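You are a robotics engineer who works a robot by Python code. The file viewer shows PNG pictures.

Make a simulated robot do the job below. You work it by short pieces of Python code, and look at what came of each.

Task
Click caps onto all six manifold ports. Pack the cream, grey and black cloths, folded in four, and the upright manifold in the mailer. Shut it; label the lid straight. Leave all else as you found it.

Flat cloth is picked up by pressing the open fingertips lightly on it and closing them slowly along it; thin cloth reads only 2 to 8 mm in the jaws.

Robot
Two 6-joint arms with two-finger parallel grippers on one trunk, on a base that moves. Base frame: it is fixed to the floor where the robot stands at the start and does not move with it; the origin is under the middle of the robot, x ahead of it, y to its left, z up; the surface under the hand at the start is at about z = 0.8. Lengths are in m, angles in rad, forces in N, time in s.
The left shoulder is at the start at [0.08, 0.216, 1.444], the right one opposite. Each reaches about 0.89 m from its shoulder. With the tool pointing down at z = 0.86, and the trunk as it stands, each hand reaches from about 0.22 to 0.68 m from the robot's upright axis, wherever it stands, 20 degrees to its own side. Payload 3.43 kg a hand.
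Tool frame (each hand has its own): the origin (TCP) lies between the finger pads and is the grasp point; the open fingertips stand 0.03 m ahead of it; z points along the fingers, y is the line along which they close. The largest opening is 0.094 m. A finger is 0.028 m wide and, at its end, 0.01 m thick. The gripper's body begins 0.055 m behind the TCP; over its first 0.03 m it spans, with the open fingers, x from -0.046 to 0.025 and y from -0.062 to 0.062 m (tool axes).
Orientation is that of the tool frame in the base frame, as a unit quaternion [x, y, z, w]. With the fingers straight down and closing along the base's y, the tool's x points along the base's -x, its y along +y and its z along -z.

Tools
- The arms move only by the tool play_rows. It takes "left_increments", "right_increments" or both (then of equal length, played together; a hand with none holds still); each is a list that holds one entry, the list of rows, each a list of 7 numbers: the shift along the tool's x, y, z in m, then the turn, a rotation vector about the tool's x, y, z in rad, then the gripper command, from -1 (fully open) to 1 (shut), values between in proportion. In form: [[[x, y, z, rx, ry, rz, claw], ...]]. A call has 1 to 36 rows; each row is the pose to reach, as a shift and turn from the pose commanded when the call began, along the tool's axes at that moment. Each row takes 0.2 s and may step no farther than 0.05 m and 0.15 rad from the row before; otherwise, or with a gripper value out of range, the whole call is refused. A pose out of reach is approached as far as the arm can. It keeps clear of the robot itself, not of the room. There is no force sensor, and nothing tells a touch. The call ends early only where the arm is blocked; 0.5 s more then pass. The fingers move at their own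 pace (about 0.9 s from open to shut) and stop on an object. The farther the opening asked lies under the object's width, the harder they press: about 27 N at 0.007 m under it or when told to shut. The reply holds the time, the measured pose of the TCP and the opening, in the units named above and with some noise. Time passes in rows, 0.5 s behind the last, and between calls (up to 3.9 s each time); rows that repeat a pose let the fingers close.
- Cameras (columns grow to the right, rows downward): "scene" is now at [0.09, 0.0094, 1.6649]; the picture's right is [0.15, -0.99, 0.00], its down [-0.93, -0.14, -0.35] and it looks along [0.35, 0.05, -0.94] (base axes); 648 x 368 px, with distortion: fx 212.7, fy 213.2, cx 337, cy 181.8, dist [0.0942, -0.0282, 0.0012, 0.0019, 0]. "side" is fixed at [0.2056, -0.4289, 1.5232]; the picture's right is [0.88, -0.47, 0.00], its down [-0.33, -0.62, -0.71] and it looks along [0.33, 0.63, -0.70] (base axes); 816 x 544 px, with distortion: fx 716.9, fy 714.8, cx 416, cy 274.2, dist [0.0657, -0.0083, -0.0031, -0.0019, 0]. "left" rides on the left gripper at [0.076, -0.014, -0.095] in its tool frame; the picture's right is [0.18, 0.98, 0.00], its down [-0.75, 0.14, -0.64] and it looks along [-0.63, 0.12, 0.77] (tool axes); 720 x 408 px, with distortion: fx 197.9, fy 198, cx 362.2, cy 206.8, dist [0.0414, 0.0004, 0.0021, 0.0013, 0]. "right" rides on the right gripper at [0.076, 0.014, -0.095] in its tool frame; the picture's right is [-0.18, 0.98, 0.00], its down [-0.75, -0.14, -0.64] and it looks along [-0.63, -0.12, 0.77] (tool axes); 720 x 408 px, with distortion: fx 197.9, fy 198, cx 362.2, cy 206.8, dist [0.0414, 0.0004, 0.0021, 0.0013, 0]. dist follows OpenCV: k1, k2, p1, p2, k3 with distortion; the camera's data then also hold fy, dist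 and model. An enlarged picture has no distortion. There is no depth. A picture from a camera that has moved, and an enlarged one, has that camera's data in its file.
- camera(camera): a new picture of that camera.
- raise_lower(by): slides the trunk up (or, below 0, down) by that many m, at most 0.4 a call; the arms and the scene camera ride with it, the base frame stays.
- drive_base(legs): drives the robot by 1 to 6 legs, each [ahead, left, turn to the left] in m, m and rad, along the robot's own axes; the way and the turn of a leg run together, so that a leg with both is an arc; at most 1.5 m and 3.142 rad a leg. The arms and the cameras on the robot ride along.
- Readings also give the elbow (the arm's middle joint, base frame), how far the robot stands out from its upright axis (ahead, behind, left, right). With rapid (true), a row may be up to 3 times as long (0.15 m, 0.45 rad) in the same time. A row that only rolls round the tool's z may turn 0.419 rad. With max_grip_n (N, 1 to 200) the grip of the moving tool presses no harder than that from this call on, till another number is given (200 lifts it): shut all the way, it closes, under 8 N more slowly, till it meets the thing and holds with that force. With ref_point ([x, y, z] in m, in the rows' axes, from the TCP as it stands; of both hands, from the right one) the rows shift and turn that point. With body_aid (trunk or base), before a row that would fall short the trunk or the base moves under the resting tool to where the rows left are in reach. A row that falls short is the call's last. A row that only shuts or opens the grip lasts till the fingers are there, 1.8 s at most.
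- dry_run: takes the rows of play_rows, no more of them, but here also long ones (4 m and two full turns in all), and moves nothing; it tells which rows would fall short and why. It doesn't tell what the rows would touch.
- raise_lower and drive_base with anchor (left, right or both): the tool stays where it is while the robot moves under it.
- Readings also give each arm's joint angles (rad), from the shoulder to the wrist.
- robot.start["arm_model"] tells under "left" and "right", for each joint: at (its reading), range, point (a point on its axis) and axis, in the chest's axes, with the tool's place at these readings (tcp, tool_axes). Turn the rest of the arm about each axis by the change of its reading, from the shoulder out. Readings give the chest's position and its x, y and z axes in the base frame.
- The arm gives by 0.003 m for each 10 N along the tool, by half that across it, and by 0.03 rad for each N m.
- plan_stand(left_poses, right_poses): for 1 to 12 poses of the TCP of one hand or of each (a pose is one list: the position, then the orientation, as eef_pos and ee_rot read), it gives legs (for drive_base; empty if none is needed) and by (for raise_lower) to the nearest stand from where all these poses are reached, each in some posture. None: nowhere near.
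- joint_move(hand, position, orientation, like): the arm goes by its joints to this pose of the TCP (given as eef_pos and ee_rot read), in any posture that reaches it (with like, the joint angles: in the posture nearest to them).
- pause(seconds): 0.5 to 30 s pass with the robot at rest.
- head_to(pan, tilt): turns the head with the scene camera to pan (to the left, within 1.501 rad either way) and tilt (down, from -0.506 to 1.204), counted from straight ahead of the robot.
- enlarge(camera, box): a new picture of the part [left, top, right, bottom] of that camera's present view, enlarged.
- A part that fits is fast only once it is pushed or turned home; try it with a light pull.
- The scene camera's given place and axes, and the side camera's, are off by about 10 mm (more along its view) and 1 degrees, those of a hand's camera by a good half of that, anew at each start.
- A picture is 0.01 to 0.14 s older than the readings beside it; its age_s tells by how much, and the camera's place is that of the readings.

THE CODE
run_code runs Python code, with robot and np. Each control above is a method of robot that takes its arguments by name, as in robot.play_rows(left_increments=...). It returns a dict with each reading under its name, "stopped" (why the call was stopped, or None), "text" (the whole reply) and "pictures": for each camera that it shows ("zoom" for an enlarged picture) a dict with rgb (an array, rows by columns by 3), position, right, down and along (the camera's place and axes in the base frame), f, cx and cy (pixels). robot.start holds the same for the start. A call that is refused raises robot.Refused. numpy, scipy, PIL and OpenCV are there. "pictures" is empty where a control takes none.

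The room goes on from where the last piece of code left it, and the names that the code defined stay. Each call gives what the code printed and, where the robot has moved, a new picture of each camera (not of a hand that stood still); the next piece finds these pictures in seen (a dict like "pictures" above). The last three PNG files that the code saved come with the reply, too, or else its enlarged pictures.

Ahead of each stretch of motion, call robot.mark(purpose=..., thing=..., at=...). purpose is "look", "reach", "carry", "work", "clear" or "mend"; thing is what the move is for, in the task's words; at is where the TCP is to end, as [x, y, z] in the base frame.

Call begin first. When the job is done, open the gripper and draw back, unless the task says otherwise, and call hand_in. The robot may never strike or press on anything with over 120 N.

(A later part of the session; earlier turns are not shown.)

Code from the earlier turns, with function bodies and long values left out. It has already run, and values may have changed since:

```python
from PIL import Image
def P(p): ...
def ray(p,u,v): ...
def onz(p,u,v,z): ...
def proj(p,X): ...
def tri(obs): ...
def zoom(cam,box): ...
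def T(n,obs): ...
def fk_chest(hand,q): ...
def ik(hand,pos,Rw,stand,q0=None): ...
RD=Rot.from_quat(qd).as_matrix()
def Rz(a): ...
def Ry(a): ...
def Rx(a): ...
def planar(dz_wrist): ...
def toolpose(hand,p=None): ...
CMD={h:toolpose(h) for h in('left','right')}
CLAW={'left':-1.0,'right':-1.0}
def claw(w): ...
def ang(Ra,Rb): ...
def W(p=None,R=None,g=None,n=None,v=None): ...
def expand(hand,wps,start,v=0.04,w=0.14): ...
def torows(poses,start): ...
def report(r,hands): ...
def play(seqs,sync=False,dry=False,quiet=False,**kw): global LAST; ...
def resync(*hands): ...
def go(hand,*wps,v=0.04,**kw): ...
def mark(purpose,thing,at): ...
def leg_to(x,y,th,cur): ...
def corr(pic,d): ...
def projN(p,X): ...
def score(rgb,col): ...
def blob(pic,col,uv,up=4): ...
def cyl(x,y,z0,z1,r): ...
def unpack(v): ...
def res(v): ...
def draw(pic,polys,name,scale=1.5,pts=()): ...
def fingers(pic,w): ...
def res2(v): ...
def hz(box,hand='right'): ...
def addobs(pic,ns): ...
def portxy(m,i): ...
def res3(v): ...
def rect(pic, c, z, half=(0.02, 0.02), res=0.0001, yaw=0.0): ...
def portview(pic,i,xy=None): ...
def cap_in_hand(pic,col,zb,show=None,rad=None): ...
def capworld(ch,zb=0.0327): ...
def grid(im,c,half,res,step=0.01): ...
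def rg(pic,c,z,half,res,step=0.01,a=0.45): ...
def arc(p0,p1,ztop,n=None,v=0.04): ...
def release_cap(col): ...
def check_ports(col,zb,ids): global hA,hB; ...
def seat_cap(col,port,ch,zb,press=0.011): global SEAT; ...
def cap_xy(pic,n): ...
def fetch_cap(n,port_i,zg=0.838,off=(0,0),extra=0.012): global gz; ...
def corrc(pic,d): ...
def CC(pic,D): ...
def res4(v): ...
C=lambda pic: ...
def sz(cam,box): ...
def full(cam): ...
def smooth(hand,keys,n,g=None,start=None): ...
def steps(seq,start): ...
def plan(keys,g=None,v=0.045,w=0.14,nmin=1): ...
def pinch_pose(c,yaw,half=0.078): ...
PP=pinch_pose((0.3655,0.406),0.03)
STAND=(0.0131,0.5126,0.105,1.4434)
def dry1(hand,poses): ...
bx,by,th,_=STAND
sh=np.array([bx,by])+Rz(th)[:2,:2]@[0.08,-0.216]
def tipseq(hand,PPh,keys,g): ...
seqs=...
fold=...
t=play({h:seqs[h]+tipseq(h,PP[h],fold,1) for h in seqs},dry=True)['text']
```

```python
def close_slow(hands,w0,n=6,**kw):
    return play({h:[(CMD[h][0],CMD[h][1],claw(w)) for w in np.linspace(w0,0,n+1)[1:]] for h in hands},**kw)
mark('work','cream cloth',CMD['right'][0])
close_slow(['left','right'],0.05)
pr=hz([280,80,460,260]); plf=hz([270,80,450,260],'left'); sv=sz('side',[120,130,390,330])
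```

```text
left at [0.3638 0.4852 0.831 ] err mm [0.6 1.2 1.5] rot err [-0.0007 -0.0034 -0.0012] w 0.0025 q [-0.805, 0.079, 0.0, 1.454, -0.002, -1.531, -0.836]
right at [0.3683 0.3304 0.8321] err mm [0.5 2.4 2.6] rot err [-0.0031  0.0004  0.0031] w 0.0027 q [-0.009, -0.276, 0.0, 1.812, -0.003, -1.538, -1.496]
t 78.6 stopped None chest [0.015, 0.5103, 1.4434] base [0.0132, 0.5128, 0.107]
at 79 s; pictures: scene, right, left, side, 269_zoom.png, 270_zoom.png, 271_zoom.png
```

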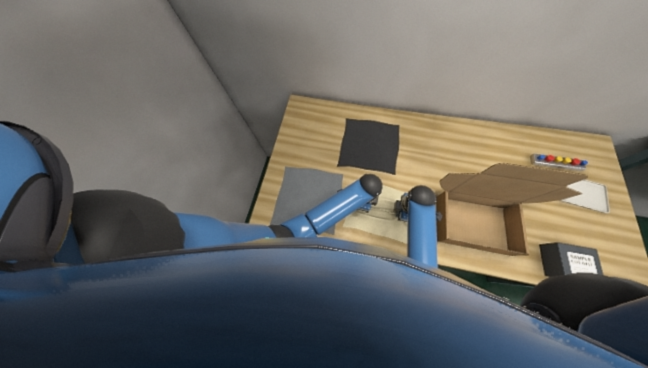

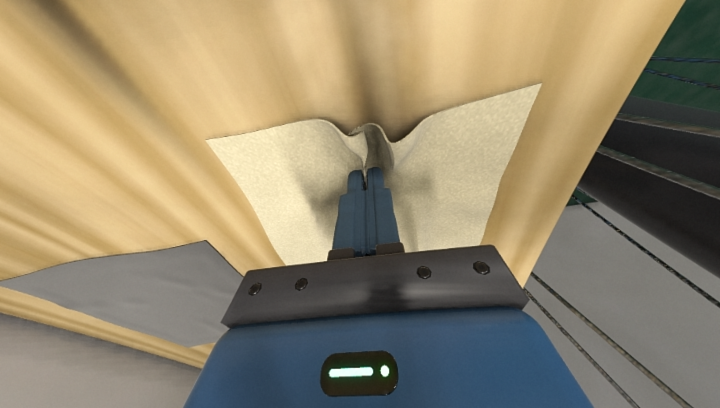

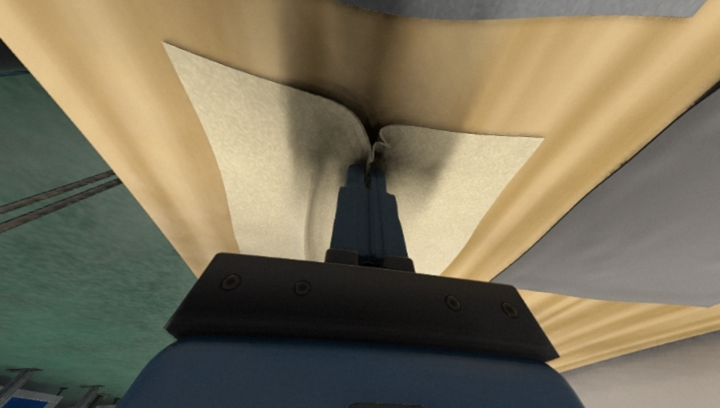

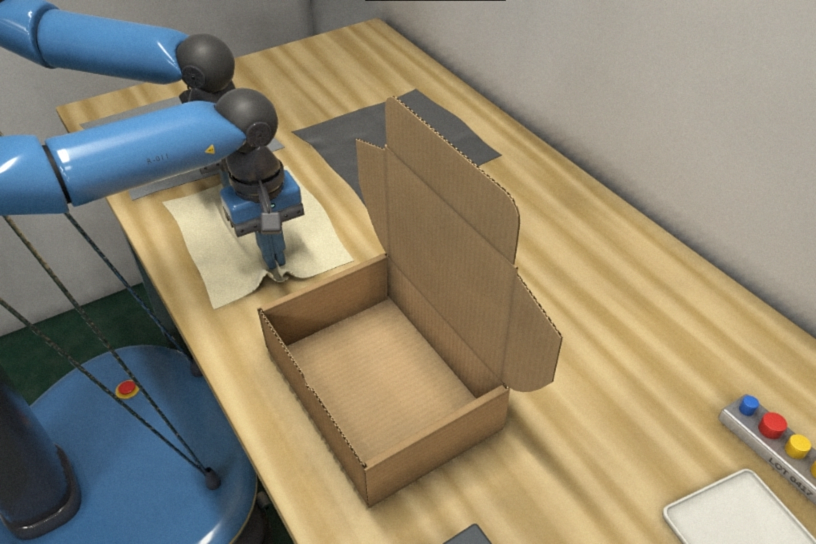

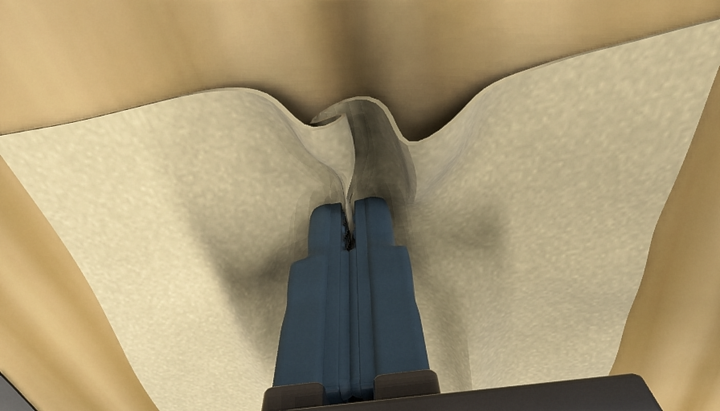

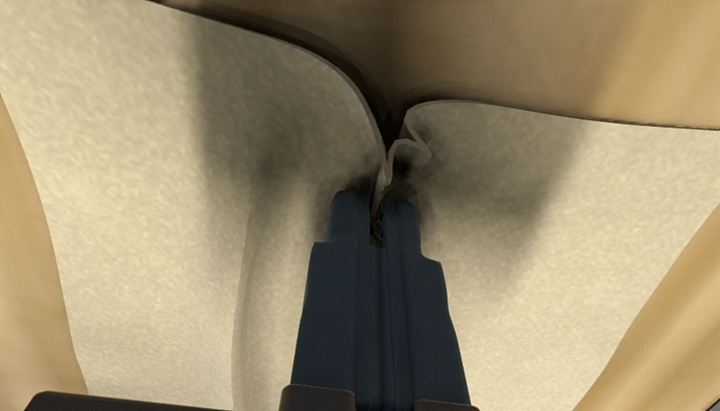

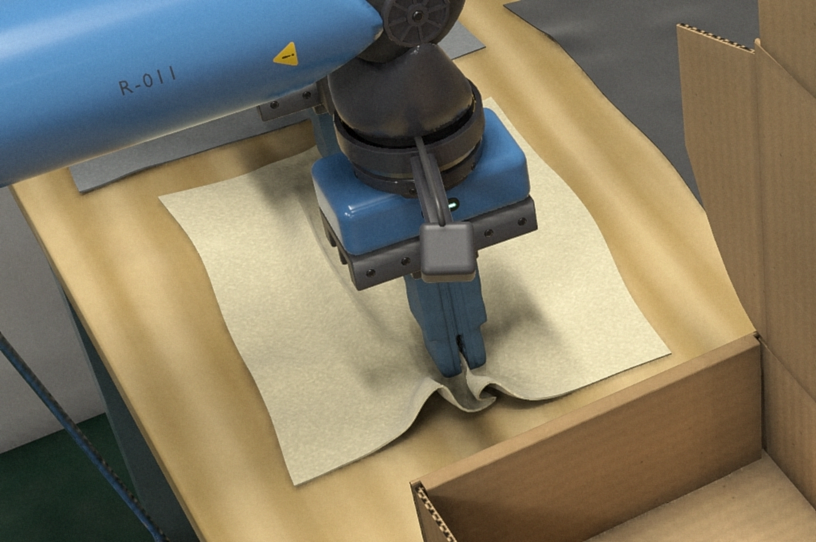

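```python
def tipline(PPs,keys,g=1.0):
    return {h:tipseq(h,PPs[h],keys,g) for h in PPs}
mark('work','cream cloth',[0.44,0.333,0.96])
keys=[(0,0,0.812,0),(0.004,0,0.835,0),(0.012,0.001,0.86,0.02),(0.025,0.002,0.885,0.04),(0.042,0.003,0.906,0.06),(0.058,0.004,0.921,0.08),(0.07,0.005,0.929,0.1),(0.075,0.005,0.93,0.1)]
play(tipline(PP,keys))
pr=hz([240,60,500,260]); plf=hz([230,60,490,260],'left'); sv=sz('side',[140,90,410,320])
```

```text
left at [0.4363 0.4905 0.9605] err mm [1.2 1.5 0.7] rot err [-0.0021  0.0023 -0.0029] w 0.0025 q [-0.712, 0.197, 0.0, 1.709, -0.056, -1.824, -0.948]
right at [0.4403 0.3355 0.96  ] err mm [0.4 2.4 0.1] rot err [-0.0034  0.0016  0.0041] w 0.0027 q [-0.007, -0.112, 0.0, 2.066, -0.014, -1.857, -1.503]
t 80.8 stopped None chest [0.0161, 0.51, 1.4434] base [0.0132, 0.5128, 0.107]
at 81 s; pictures: scene, right, left, side, 276_zoom.png, 277_zoom.png, 278_zoom.png
```

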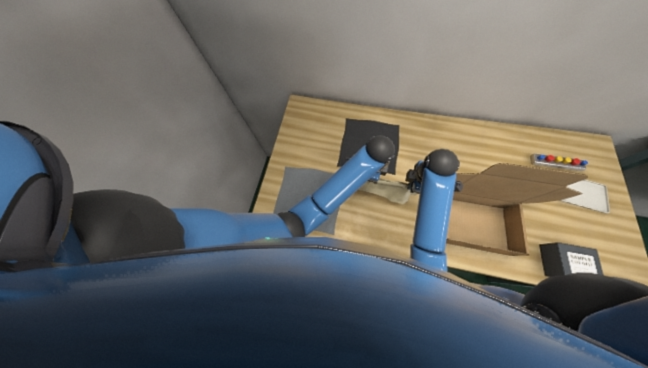

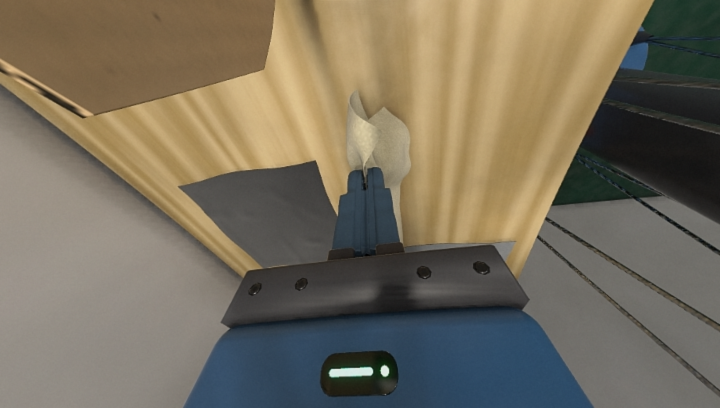

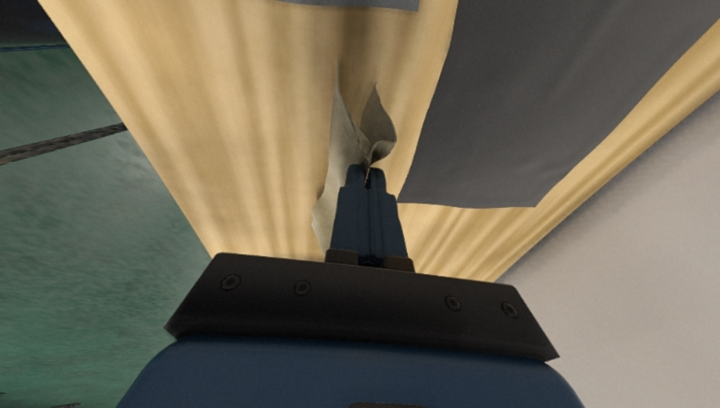

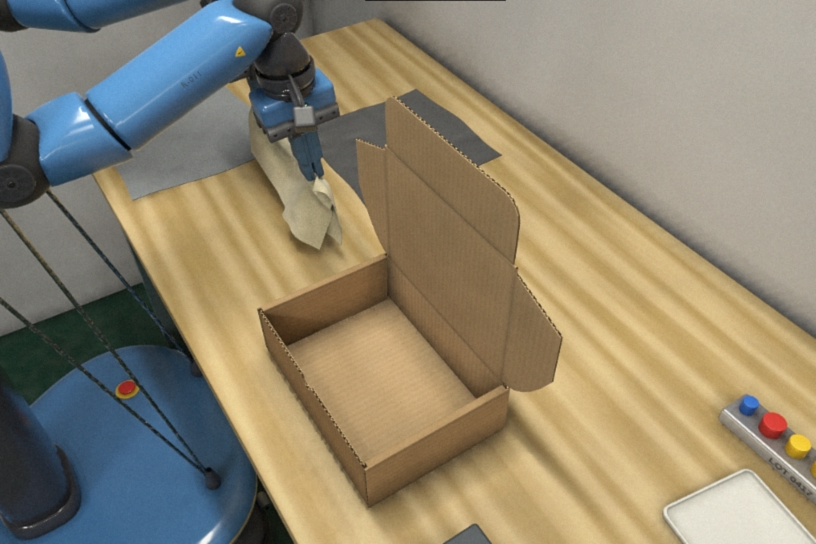

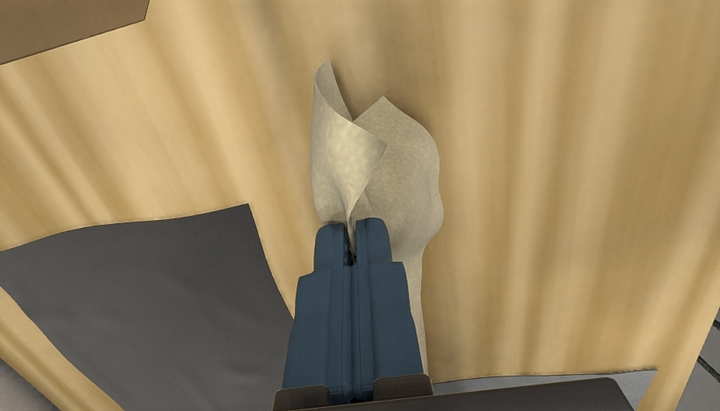

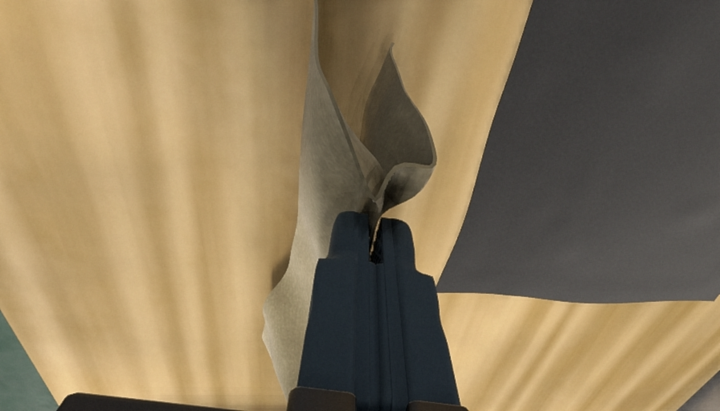

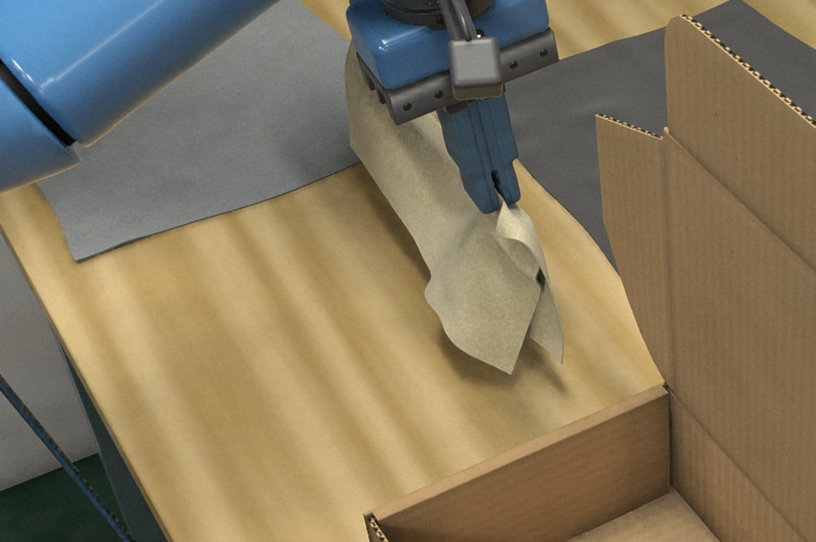

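```python
keys=[(0.068,0.005,0.922,0.11),(0.05,0.005,0.909,0.13),(0.029,0.005,0.896,0.16),(0.007,0.005,0.879,0.19),(-0.014,0.005,0.858,0.22),(-0.031,0.005,0.836,0.25),(-0.043,0.005,0.818,0.27),(-0.049,0.005,0.810,0.28)]
sq=tipline(PP,keys)
t=play({h:sq[h]+tipseq(h,PP[h],[(-0.06,0.005,0.815,0.22),(-0.06,0.005,0.86,0.1)],0) for h in sq},dry=True)['text']
if 'every row' in t:
    mark('work','cream cloth',sq['right'][-1][0]); play(sq)
    pr=hz([140,40,500,270]); plf=hz([230,40,590,270],'left'); sv=sz('side',[120,130,390,330])
```

```text
dry 10 every row is in reach
left at [0.3066 0.4905 0.8395] err mm [0.8 1.5 0.7] rot err [-0.0058  0.003   0.0002] w 0.0025 q [-1.035, -0.152, 0.0, 1.705, -0.222, -1.386, -0.581]
right at [0.31   0.3348 0.8392] err mm [-0.6  1.8  0.4] rot err [ 0.0031 -0.0017  0.0009] w 0.0027 q [-0.12, -0.585, 0.0, 2.002, -0.065, -1.143, -1.361]
t 83.7 stopped None chest [0.0157, 0.5101, 1.4434] base [0.0132, 0.5128, 0.107]
at 84 s; pictures: scene, right, left, side, 284_zoom.png, 285_zoom.png, 286_zoom.png
```

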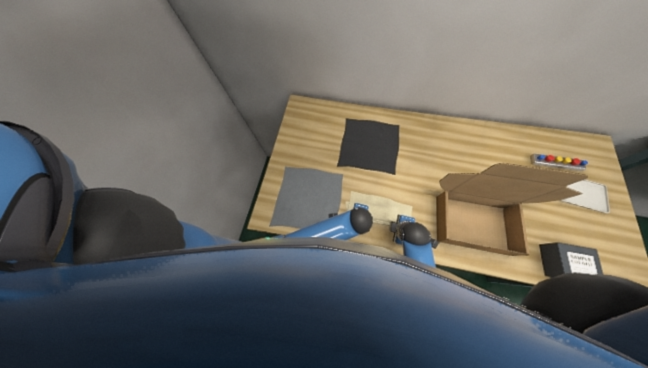

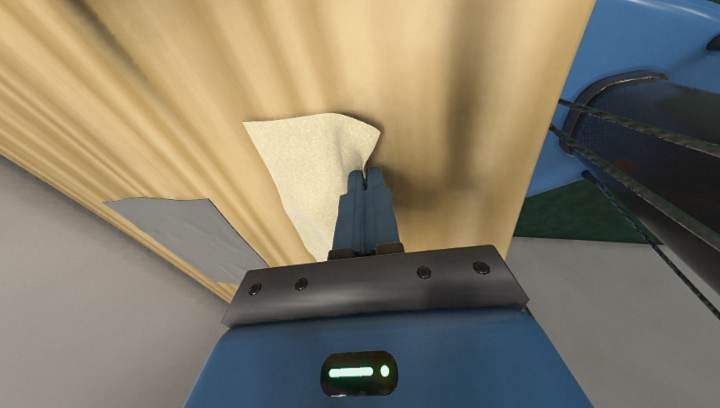

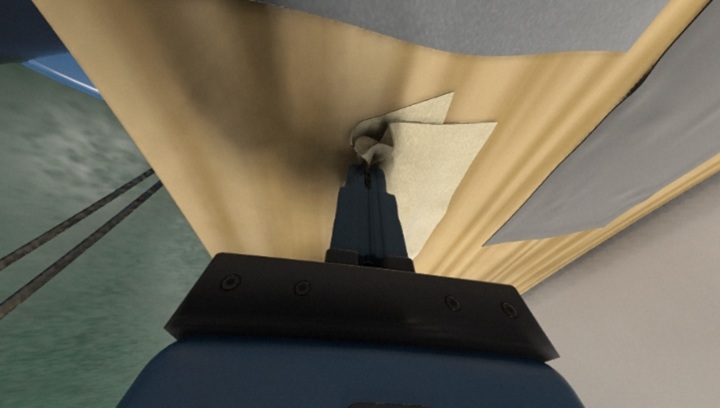

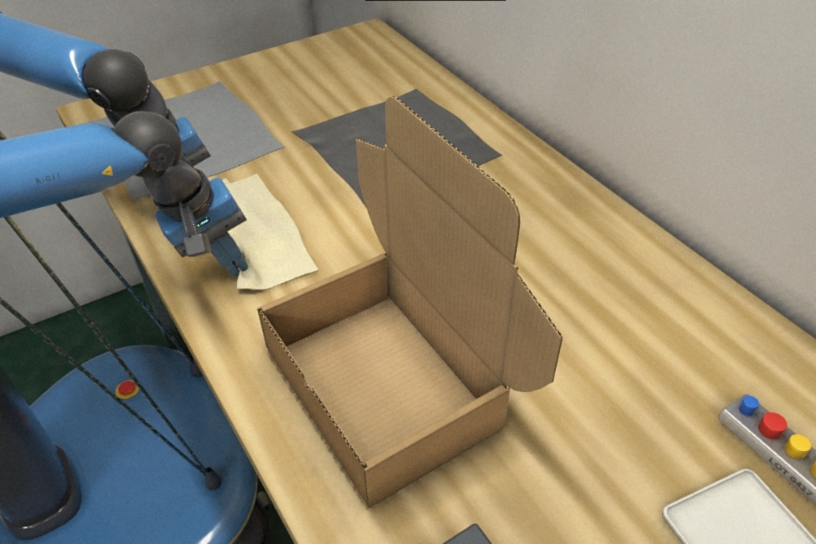

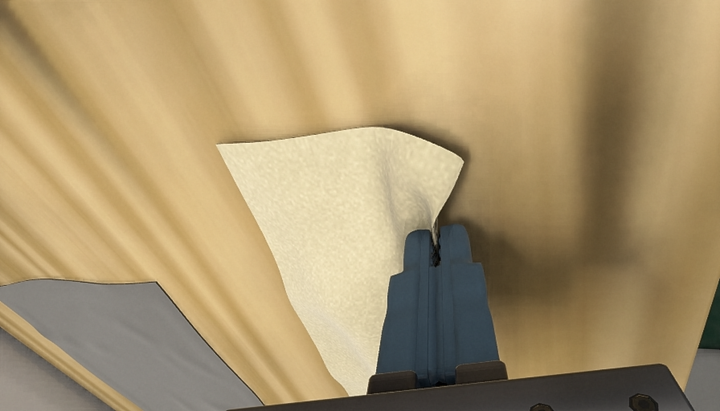

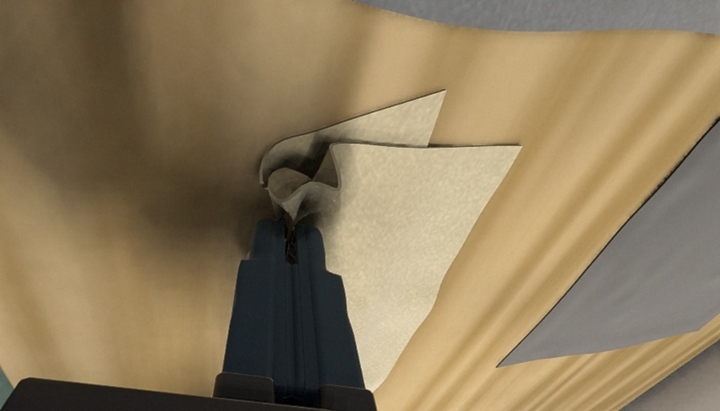

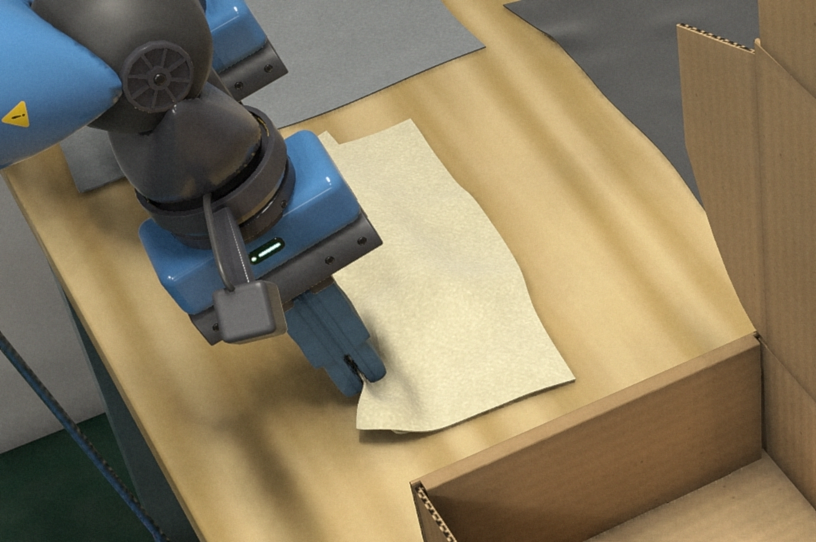

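```python
print('top L',onz(C(plf),521,146,0.802),'bottom L',onz(C(plf),445,90,0.801),'top R',onz(C(pr),217,145,0.802),'crease R',onz(C(pr),463,160,0.81))
print('side: top R',onz(C(sv),575,380,0.802),'top L',onz(C(sv),410,119,0.802),'bot L',onz(C(sv),326,131,0.801))
print('pinch',[CMD[h][0]+CMD[h][1]@[0,0,0.03] for h in('left','right')])
a=hz([325,105,425,190],'left'); b=sz('side',[215,255,295,305])
for keys in ([(-0.07,0.005,0.811,0.15),(-0.09,0.005,0.811,0.05),(-0.1,0.005,0.82,0.0),(-0.1,0.005,0.88,0.0)],):
    play(tipline(PP,keys),dry=True)
```

```text
top L [0.4095 0.5399 0.802 ] bottom L [0.3619 0.5529 0.801 ] top R [0.4177 0.2861 0.802 ] crease R [0.3042 0.2947 0.81  ]
side: top R [0.418  0.2829 0.802 ] top L [0.4139 0.54   0.802 ] bot L [0.3654 0.5535 0.801 ]
pinch [array([0.3142, 0.489 , 0.81  ]), array([0.3188, 0.333 , 0.81  ])]
dry 4 every row is in reach
at 84 s; pictures: scene, side, 288_zoom.png, 289_zoom.png
```

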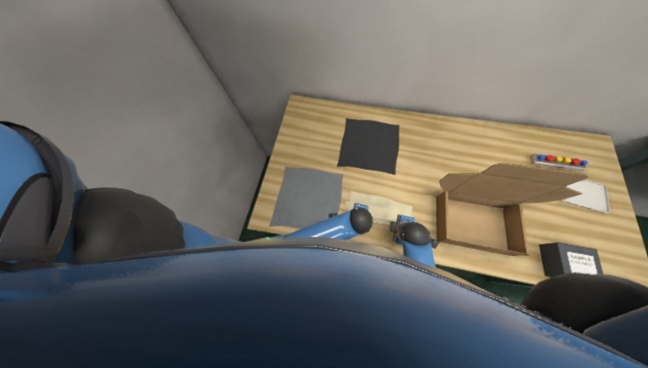

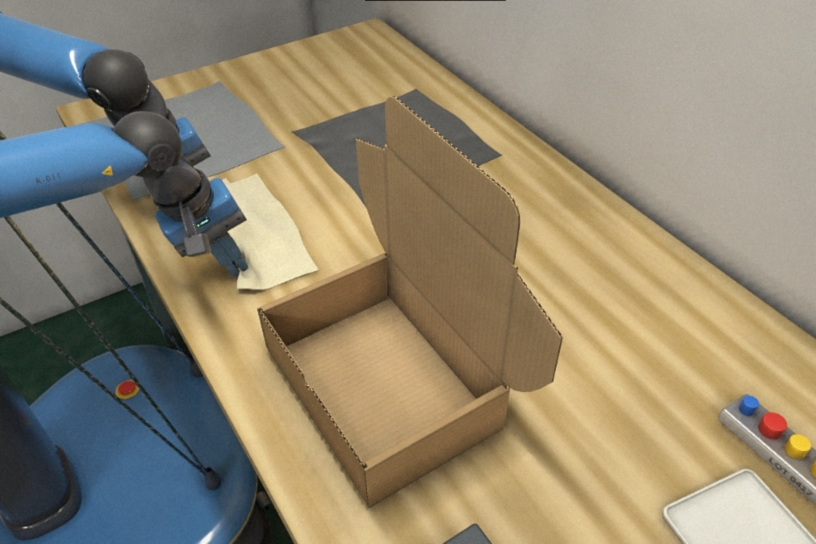

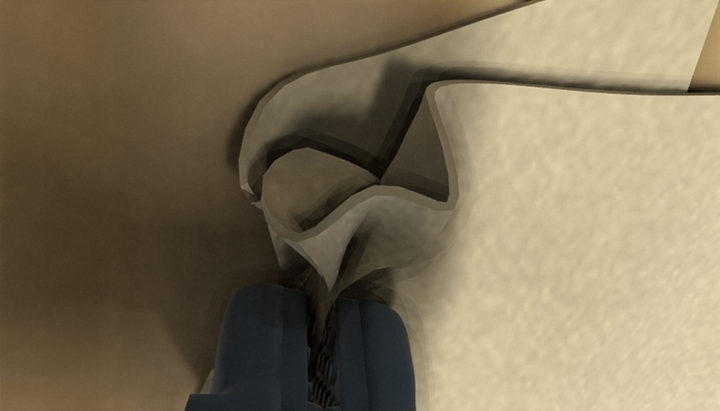

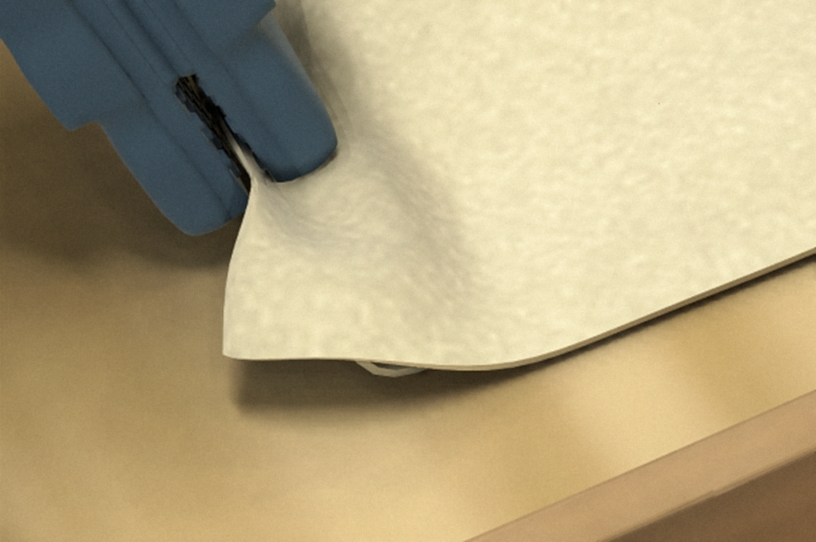

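```python
keys=[(-0.058,0.005,0.814,0.23),(-0.072,0.005,0.817,0.15),(-0.086,0.005,0.816,0.08),(-0.096,0.005,0.813,0.03)]
sq=tipline(PP,keys); mark('work','cream cloth',sq['right'][-1][0]); play(sq)
pr=hz([140,40,500,270]); plf=hz([230,40,590,270],'left'); sv=sz('side',[120,150,360,330])
```

```text
left at [0.267  0.4898 0.843 ] err mm [0.7 0.9 0.1] rot err [ 0.0005 -0.0018  0.0004] w 0.0025 q [-1.012, -0.136, 0.0, 1.724, -0.024, -1.571, -0.628]
right at [0.2712 0.3346 0.8433] err mm [0.2 1.5 0.3] rot err [ 0.0015 -0.0014  0.0029] w 0.0027 q [-0.106, -0.56, 0.0, 2.03, -0.005, -1.438, -1.396]
t 84.9 stopped None chest [0.0158, 0.51, 1.4434] base [0.0132, 0.5128, 0.107]
at 85 s; pictures: scene, right, left, side, 295_zoom.png, 296_zoom.png, 297_zoom.png
```

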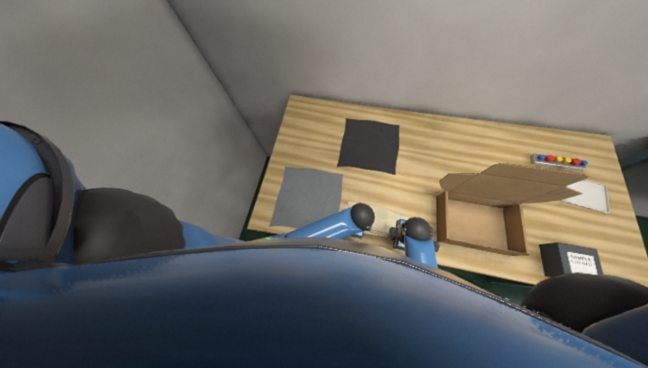

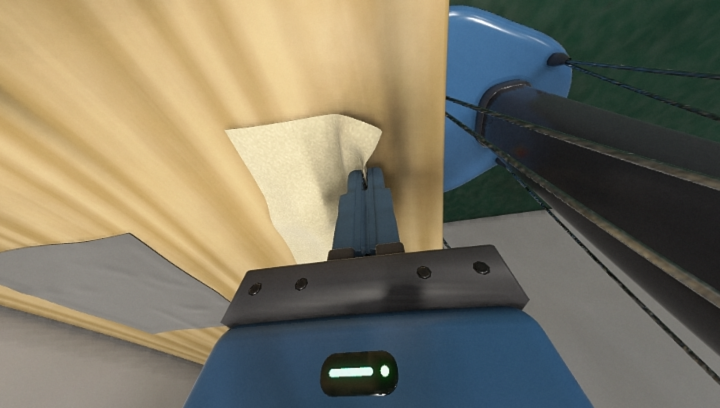

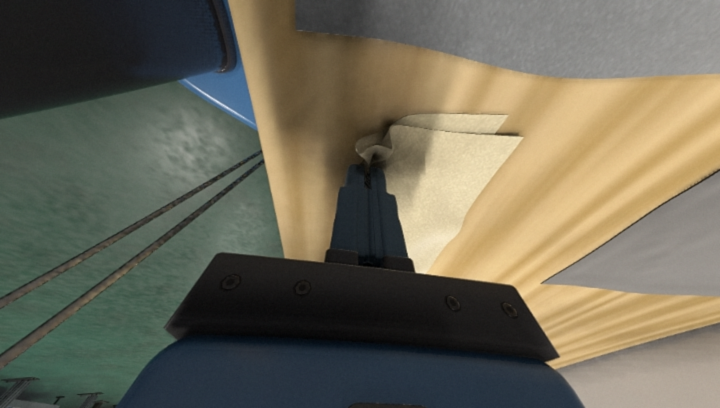

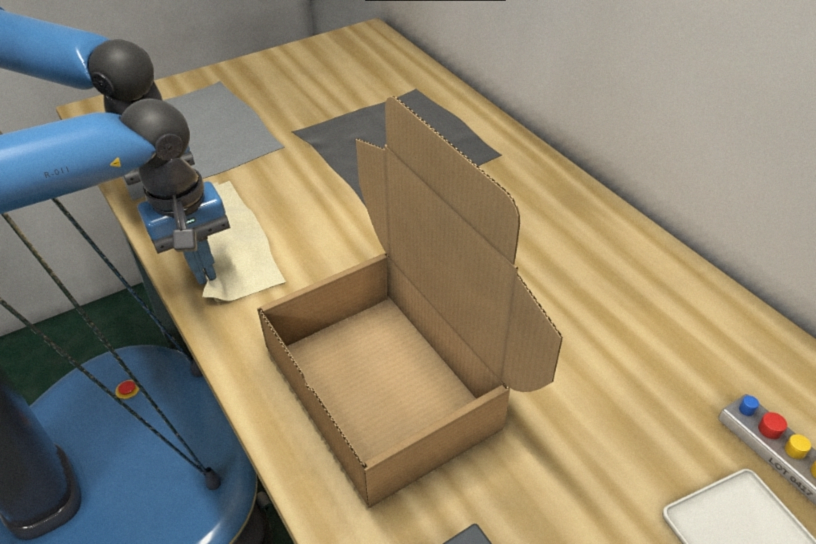

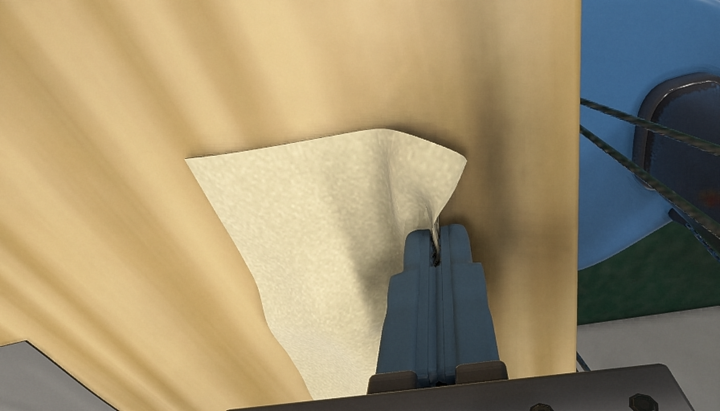

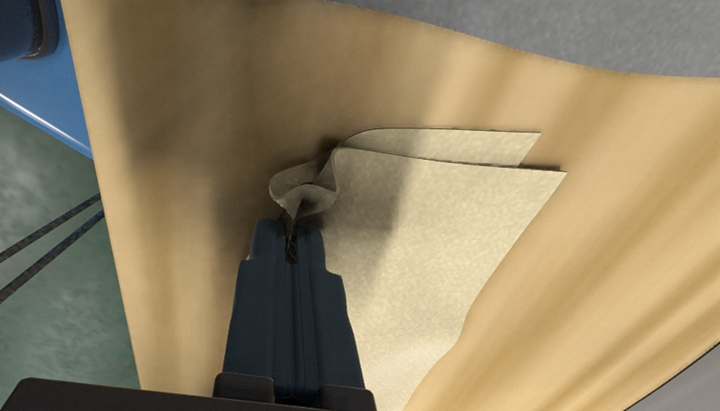

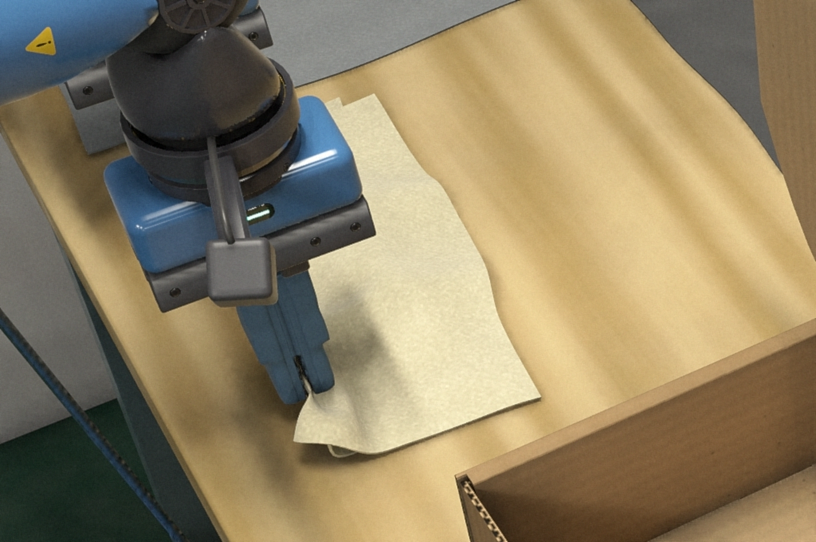

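```python
b=sz('side',[195,255,295,312]); a=hz([215,105,395,200]); c_=sz('scene',[335,180,425,250])
print('top L',onz(C(plf),566,171,0.802),'bottom L',onz(C(plf),541,132,0.801),'top R',onz(C(pr),186,158,0.802))
```

```text
top L [0.3656 0.5387 0.802 ] bottom L [0.3475 0.5487 0.801 ] top R [0.3675 0.2839 0.802 ]
at 85 s; pictures: 299_zoom.png, 300_zoom.png, 301_zoom.png
```

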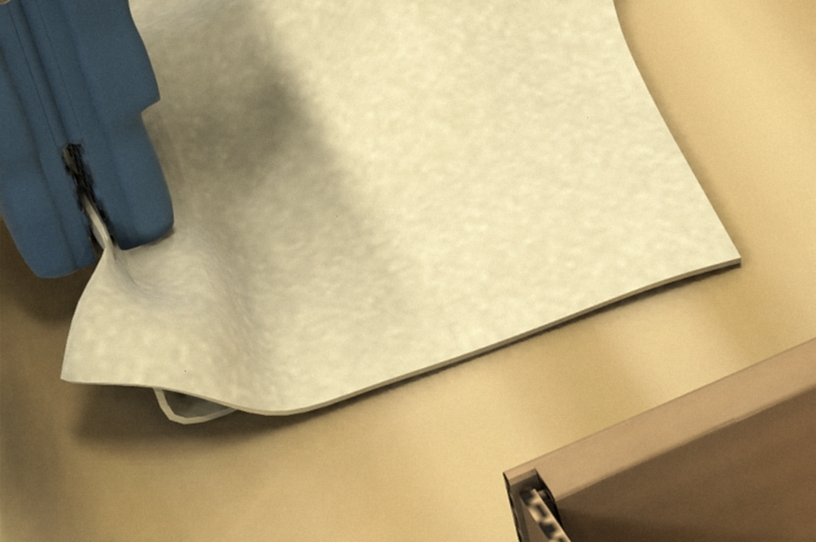

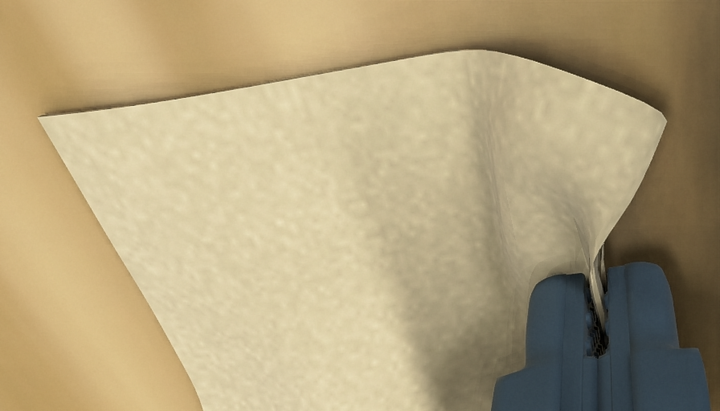

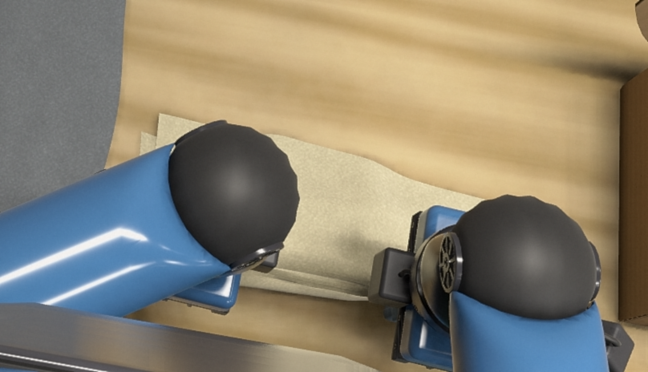

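```python
sq={h:tipseq(h,PP[h],[(-0.096,0.005,0.813,0.03)],claw(0.016))+tipseq(h,PP[h],[(-0.108,0.005,0.814,0.02),(-0.12,0.005,0.82,0.0),(-0.122,0.005,0.84,0.0)],claw(0.02)) for h in PP}
st={h:sq[h][-1][:2] for h in sq}
_old=dict(CLAW); CLAW.update(left=claw(0.02),right=claw(0.02))
n=13
sq['left']+=smooth('left',[([0.27,0.56,0.91],Rz(-1.5)@RD),([0.325,0.79,0.93],Rz(0.12-np.pi/2)@RD)],n,claw(0.045),st['left'])
sq['right']+=smooth('right',[([0.275,0.36,0.895],Rz(1.1)@RD),([0.31,0.412,0.895],Rz(0.02)@RD)],n,claw(0.05),st['right'])
CLAW.update(_old)
print([steps(sq[h],CMD[h]) for h in sq])
t=play(sq,dry=True)['text']
if 'every row' in t:
    mark('clear','cream cloth',sq['right'][-1][0]); play(sq)
    pr=hz([100,0,620,280]); sv=sz('side',[120,150,360,330])
    Image.fromarray(np.hstack([rg(C(pr),(0.32,0.415),0.802,(0.12,0.16),0.0005,0.02,0.25),rg(C(sv),(0.32,0.415),0.802,(0.12,0.16),0.0005,0.02,0.25)])).save('a.png')
    Image.fromarray(pr['rgb']).save('b.png');Image.fromarray(sv['rgb']).save('c.png')
```

```text
[(np.float64(0.028485412879200367), 0.019999999999999997), (np.float64(0.0200997512422418), 0.1328400274617563)]
dry 17 every row is in reach
left at [0.3244 0.7921 0.9299] err mm [-0.6  2.1 -0.1] rot err [-0.0026 -0.0023 -0.0022] w 0.0445 q [0.136, -0.26, 0.0, 2.108, 0.003, -1.848, -1.688]
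right at [0.3098 0.4137 0.8953] err mm [-0.2  1.7  0.3] rot err [-0.0043  0.0025 -0.0021] w 0.0498 q [-0.421, -0.37, 0.0, 2.08, -0.003, -1.716, 0.503]
t 89.7 stopped None chest [0.0157, 0.5101, 1.4434] base [0.0132, 0.5128, 0.107]
at 90 s; pictures: scene, right, left, side, a.png, b.png, c.png
```

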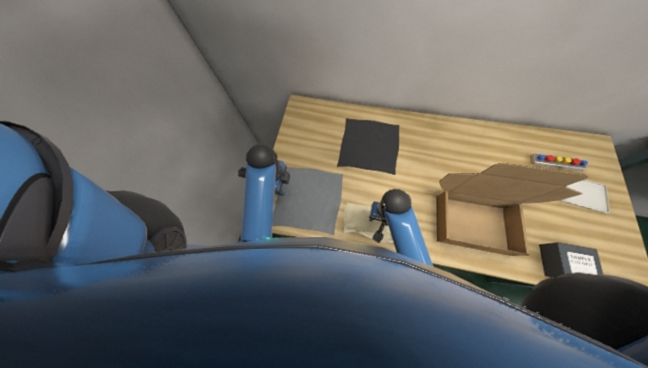

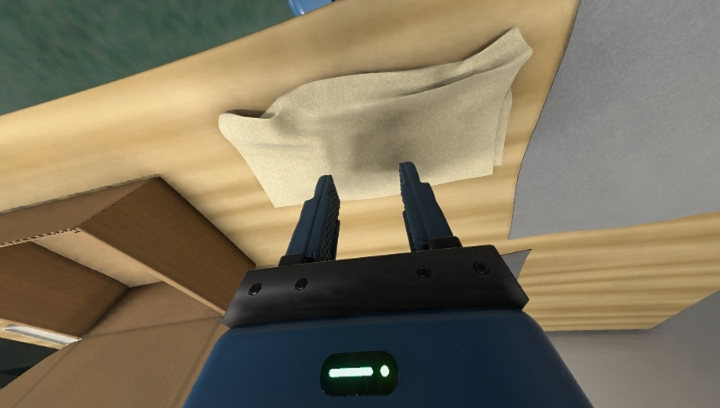

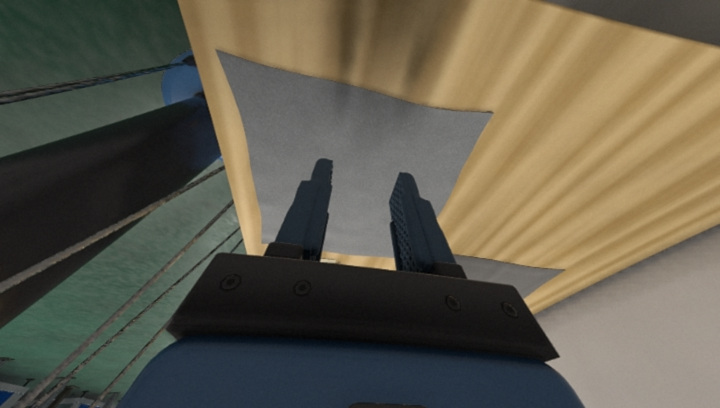

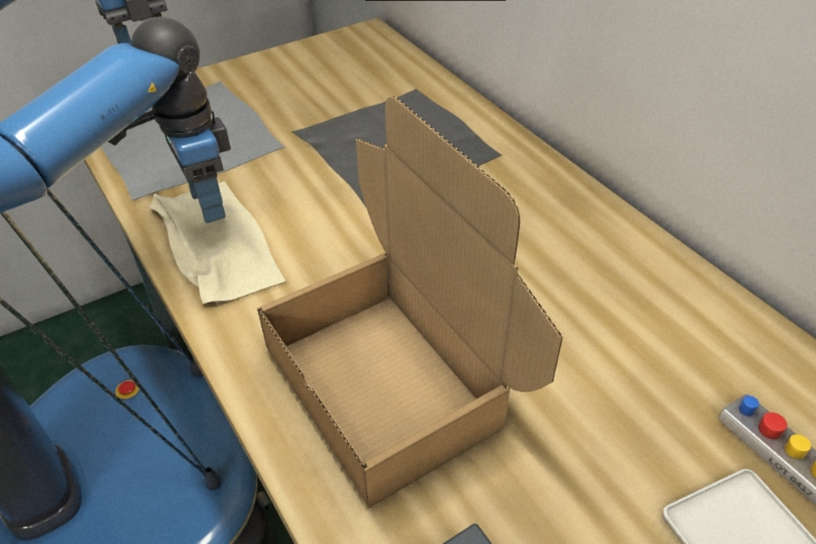

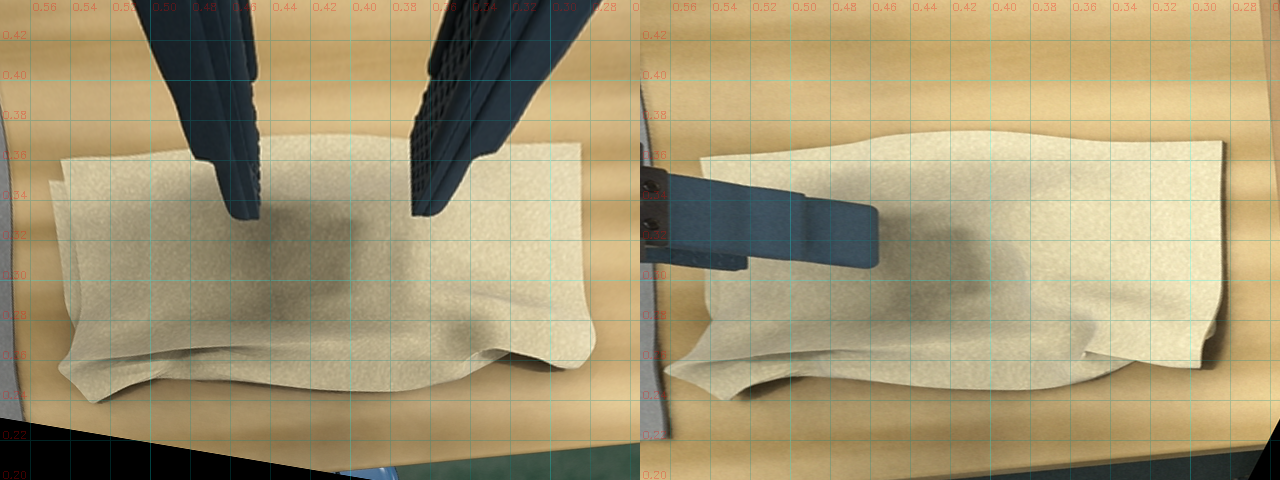

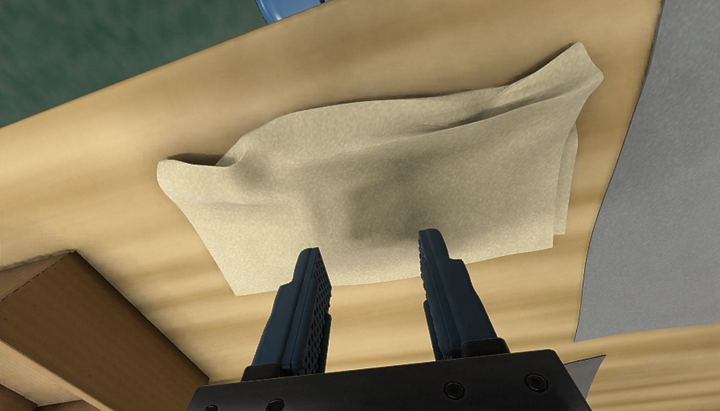

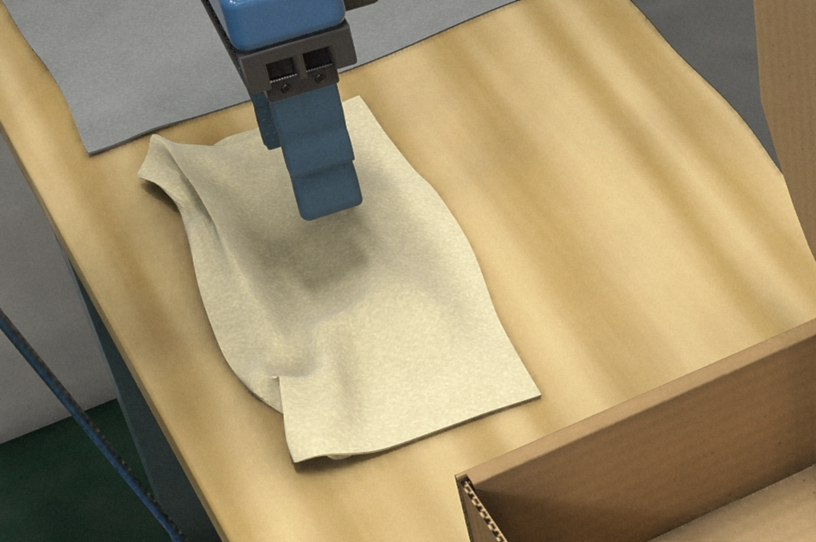

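```python
resync('left','right'); R2=Rz(0.02)@RD
xy=np.array([0.312,0.414]); mark('reach','cream cloth',[*xy,0.831])
go('right',W([*xy,0.862],R2,claw(0.046),n=1),W([*xy,0.842],n=1),W([*xy,0.834],n=1),W([*xy,0.8305],n=1))
def close_slow(hands,w0,n=8,**kw):
    # a hair of motion in each row keeps the closing even
    return play({h:[(CMD[h][0]+[0,0,-0.0001*(i%2==0)],CMD[h][1],claw(w)) for i,w in enumerate(np.linspace(w0,0,n+1)[1:])]+[(CMD[h][0],CMD[h][1],1.0)] for h in hands},**kw)
mark('work','cream cloth',CMD['right'][0]); close_slow(['right'],0.046)
pr=hz([140,60,600,290]); sv=sz('side',[120,150,360,330])
```

```text
right at [0.3127 0.4144 0.8333] err mm [0.7 0.4 2.8] rot err [-0.0001 -0.0041 -0.0018] w 0.0454 q [-0.415, -0.353, 0.0, 1.873, -0.002, -1.517, 0.497]
t 90.8 stopped None chest [0.0148, 0.5102, 1.4436] base [0.0132, 0.5128, 0.107]
right at [0.3127 0.4144 0.8334] err mm [0.7 0.4 2.9] rot err [ 0.003  -0.0068  0.0049] w 0.0099 q [-0.414, -0.356, 0.0, 1.876, 0.0, -1.513, 0.49]
t 94.6 stopped None chest [0.0152, 0.5103, 1.4434] base [0.0132, 0.5128, 0.107]
at 95 s; pictures: scene, right, side, 315_zoom.png, 316_zoom.png
```

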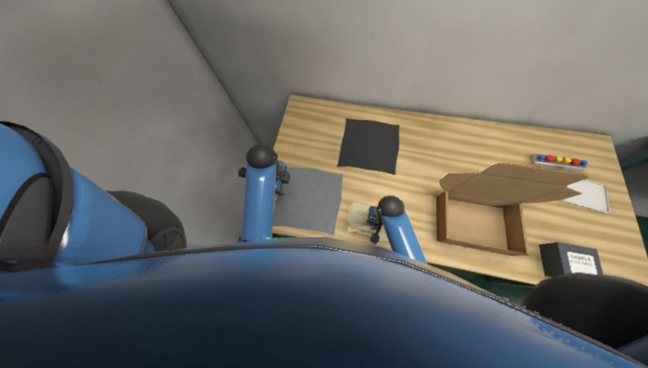

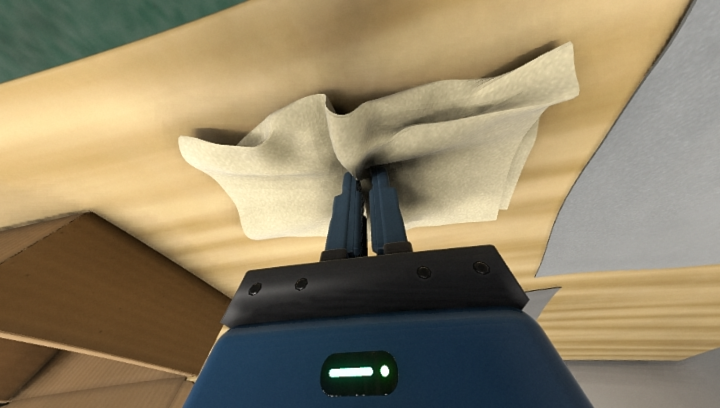

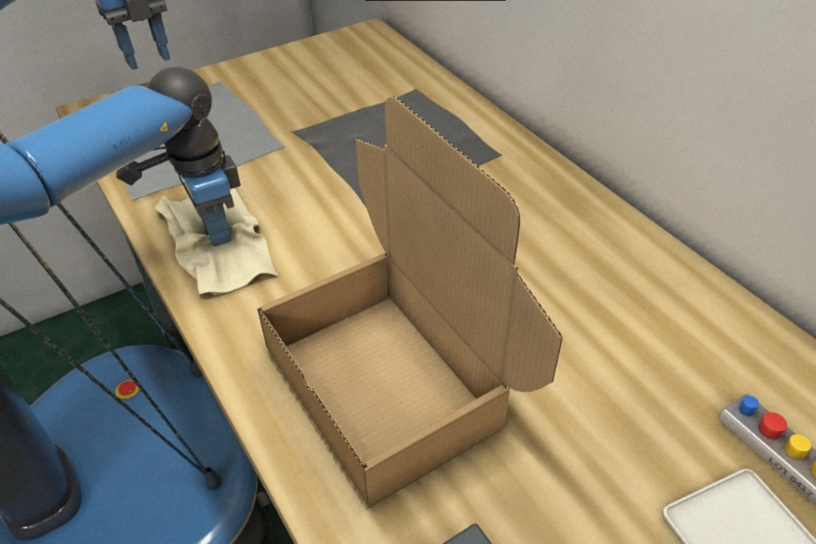

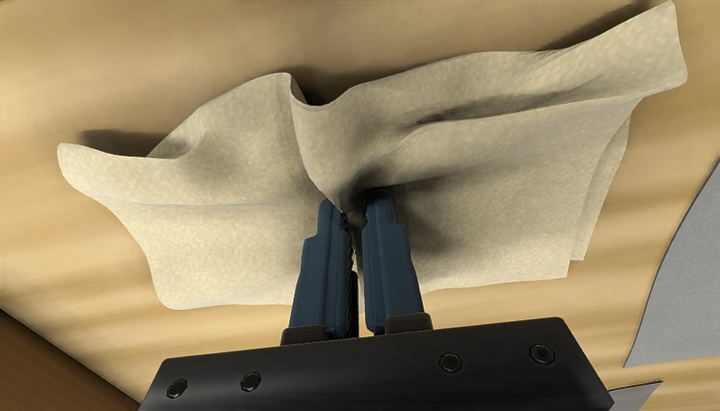

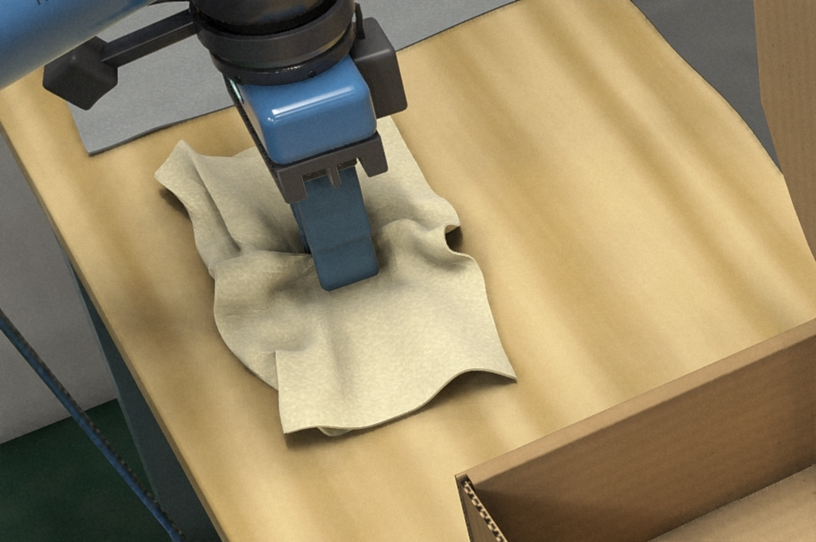

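```python
BOXC=np.array([0.4074,0.0594]); BYAW=0.095
def B(u,v,z): return np.r_[BOXC+Rz(BYAW)[:2,:2]@[u,v],z]
def tip(p,R,g=None):
    q=np.array(p,float)-R@[0,0,0.03]; return (q,R) if g is None else (q,R,g)
def RB(pitch=0.0,roll=0.0,yaw=0.0): return Rz(BYAW+yaw)@Rx(roll)@Ry(-pitch)@RD
keys=[tip([0.313,0.414,0.86],R2),tip([0.335,0.40,0.94],Rz(0.03)@Ry(-0.08)@RD),tip([0.385,0.30,1.0],RB(0.22)),tip(B(0.0,0.14,1.003),RB(0.25)),tip(B(0.02,0.08,0.985),RB(0.22)),tip(B(0.024,0.08,0.935),RB(0.2))]
sq=plan(dict(right=keys),v=0.032)
lay=[tip(B(0.024,v,z),RB(0.2),1) for v,z in((0.05,0.90),(0.0,0.85),(-0.055,0.818),(-0.075,0.83))]
t=play(dict(right=sq['right']+lay),dry=True)['text']
if 'every row' in t:
    mark('carry','cream cloth',lay[2][0]); play(sq)
    pr=hz([200,20,540,260]); sv=sz('side',[250,130,520,440])
```

```text
dry 23 every row is in reach
right at [0.4185 0.1401 0.9642] err mm [ 0.8 -0.6 -0.2] rot err [ 0.0046 -0.0044  0.0005] w 0.0095 q [0.675, -0.098, 0.0, 2.056, 0.133, -1.796, -0.63]
t 99.4 stopped None chest [0.016, 0.51, 1.4434] base [0.0132, 0.5128, 0.107]
at 100 s; pictures: scene, right, side, 321_zoom.png, 322_zoom.png
```

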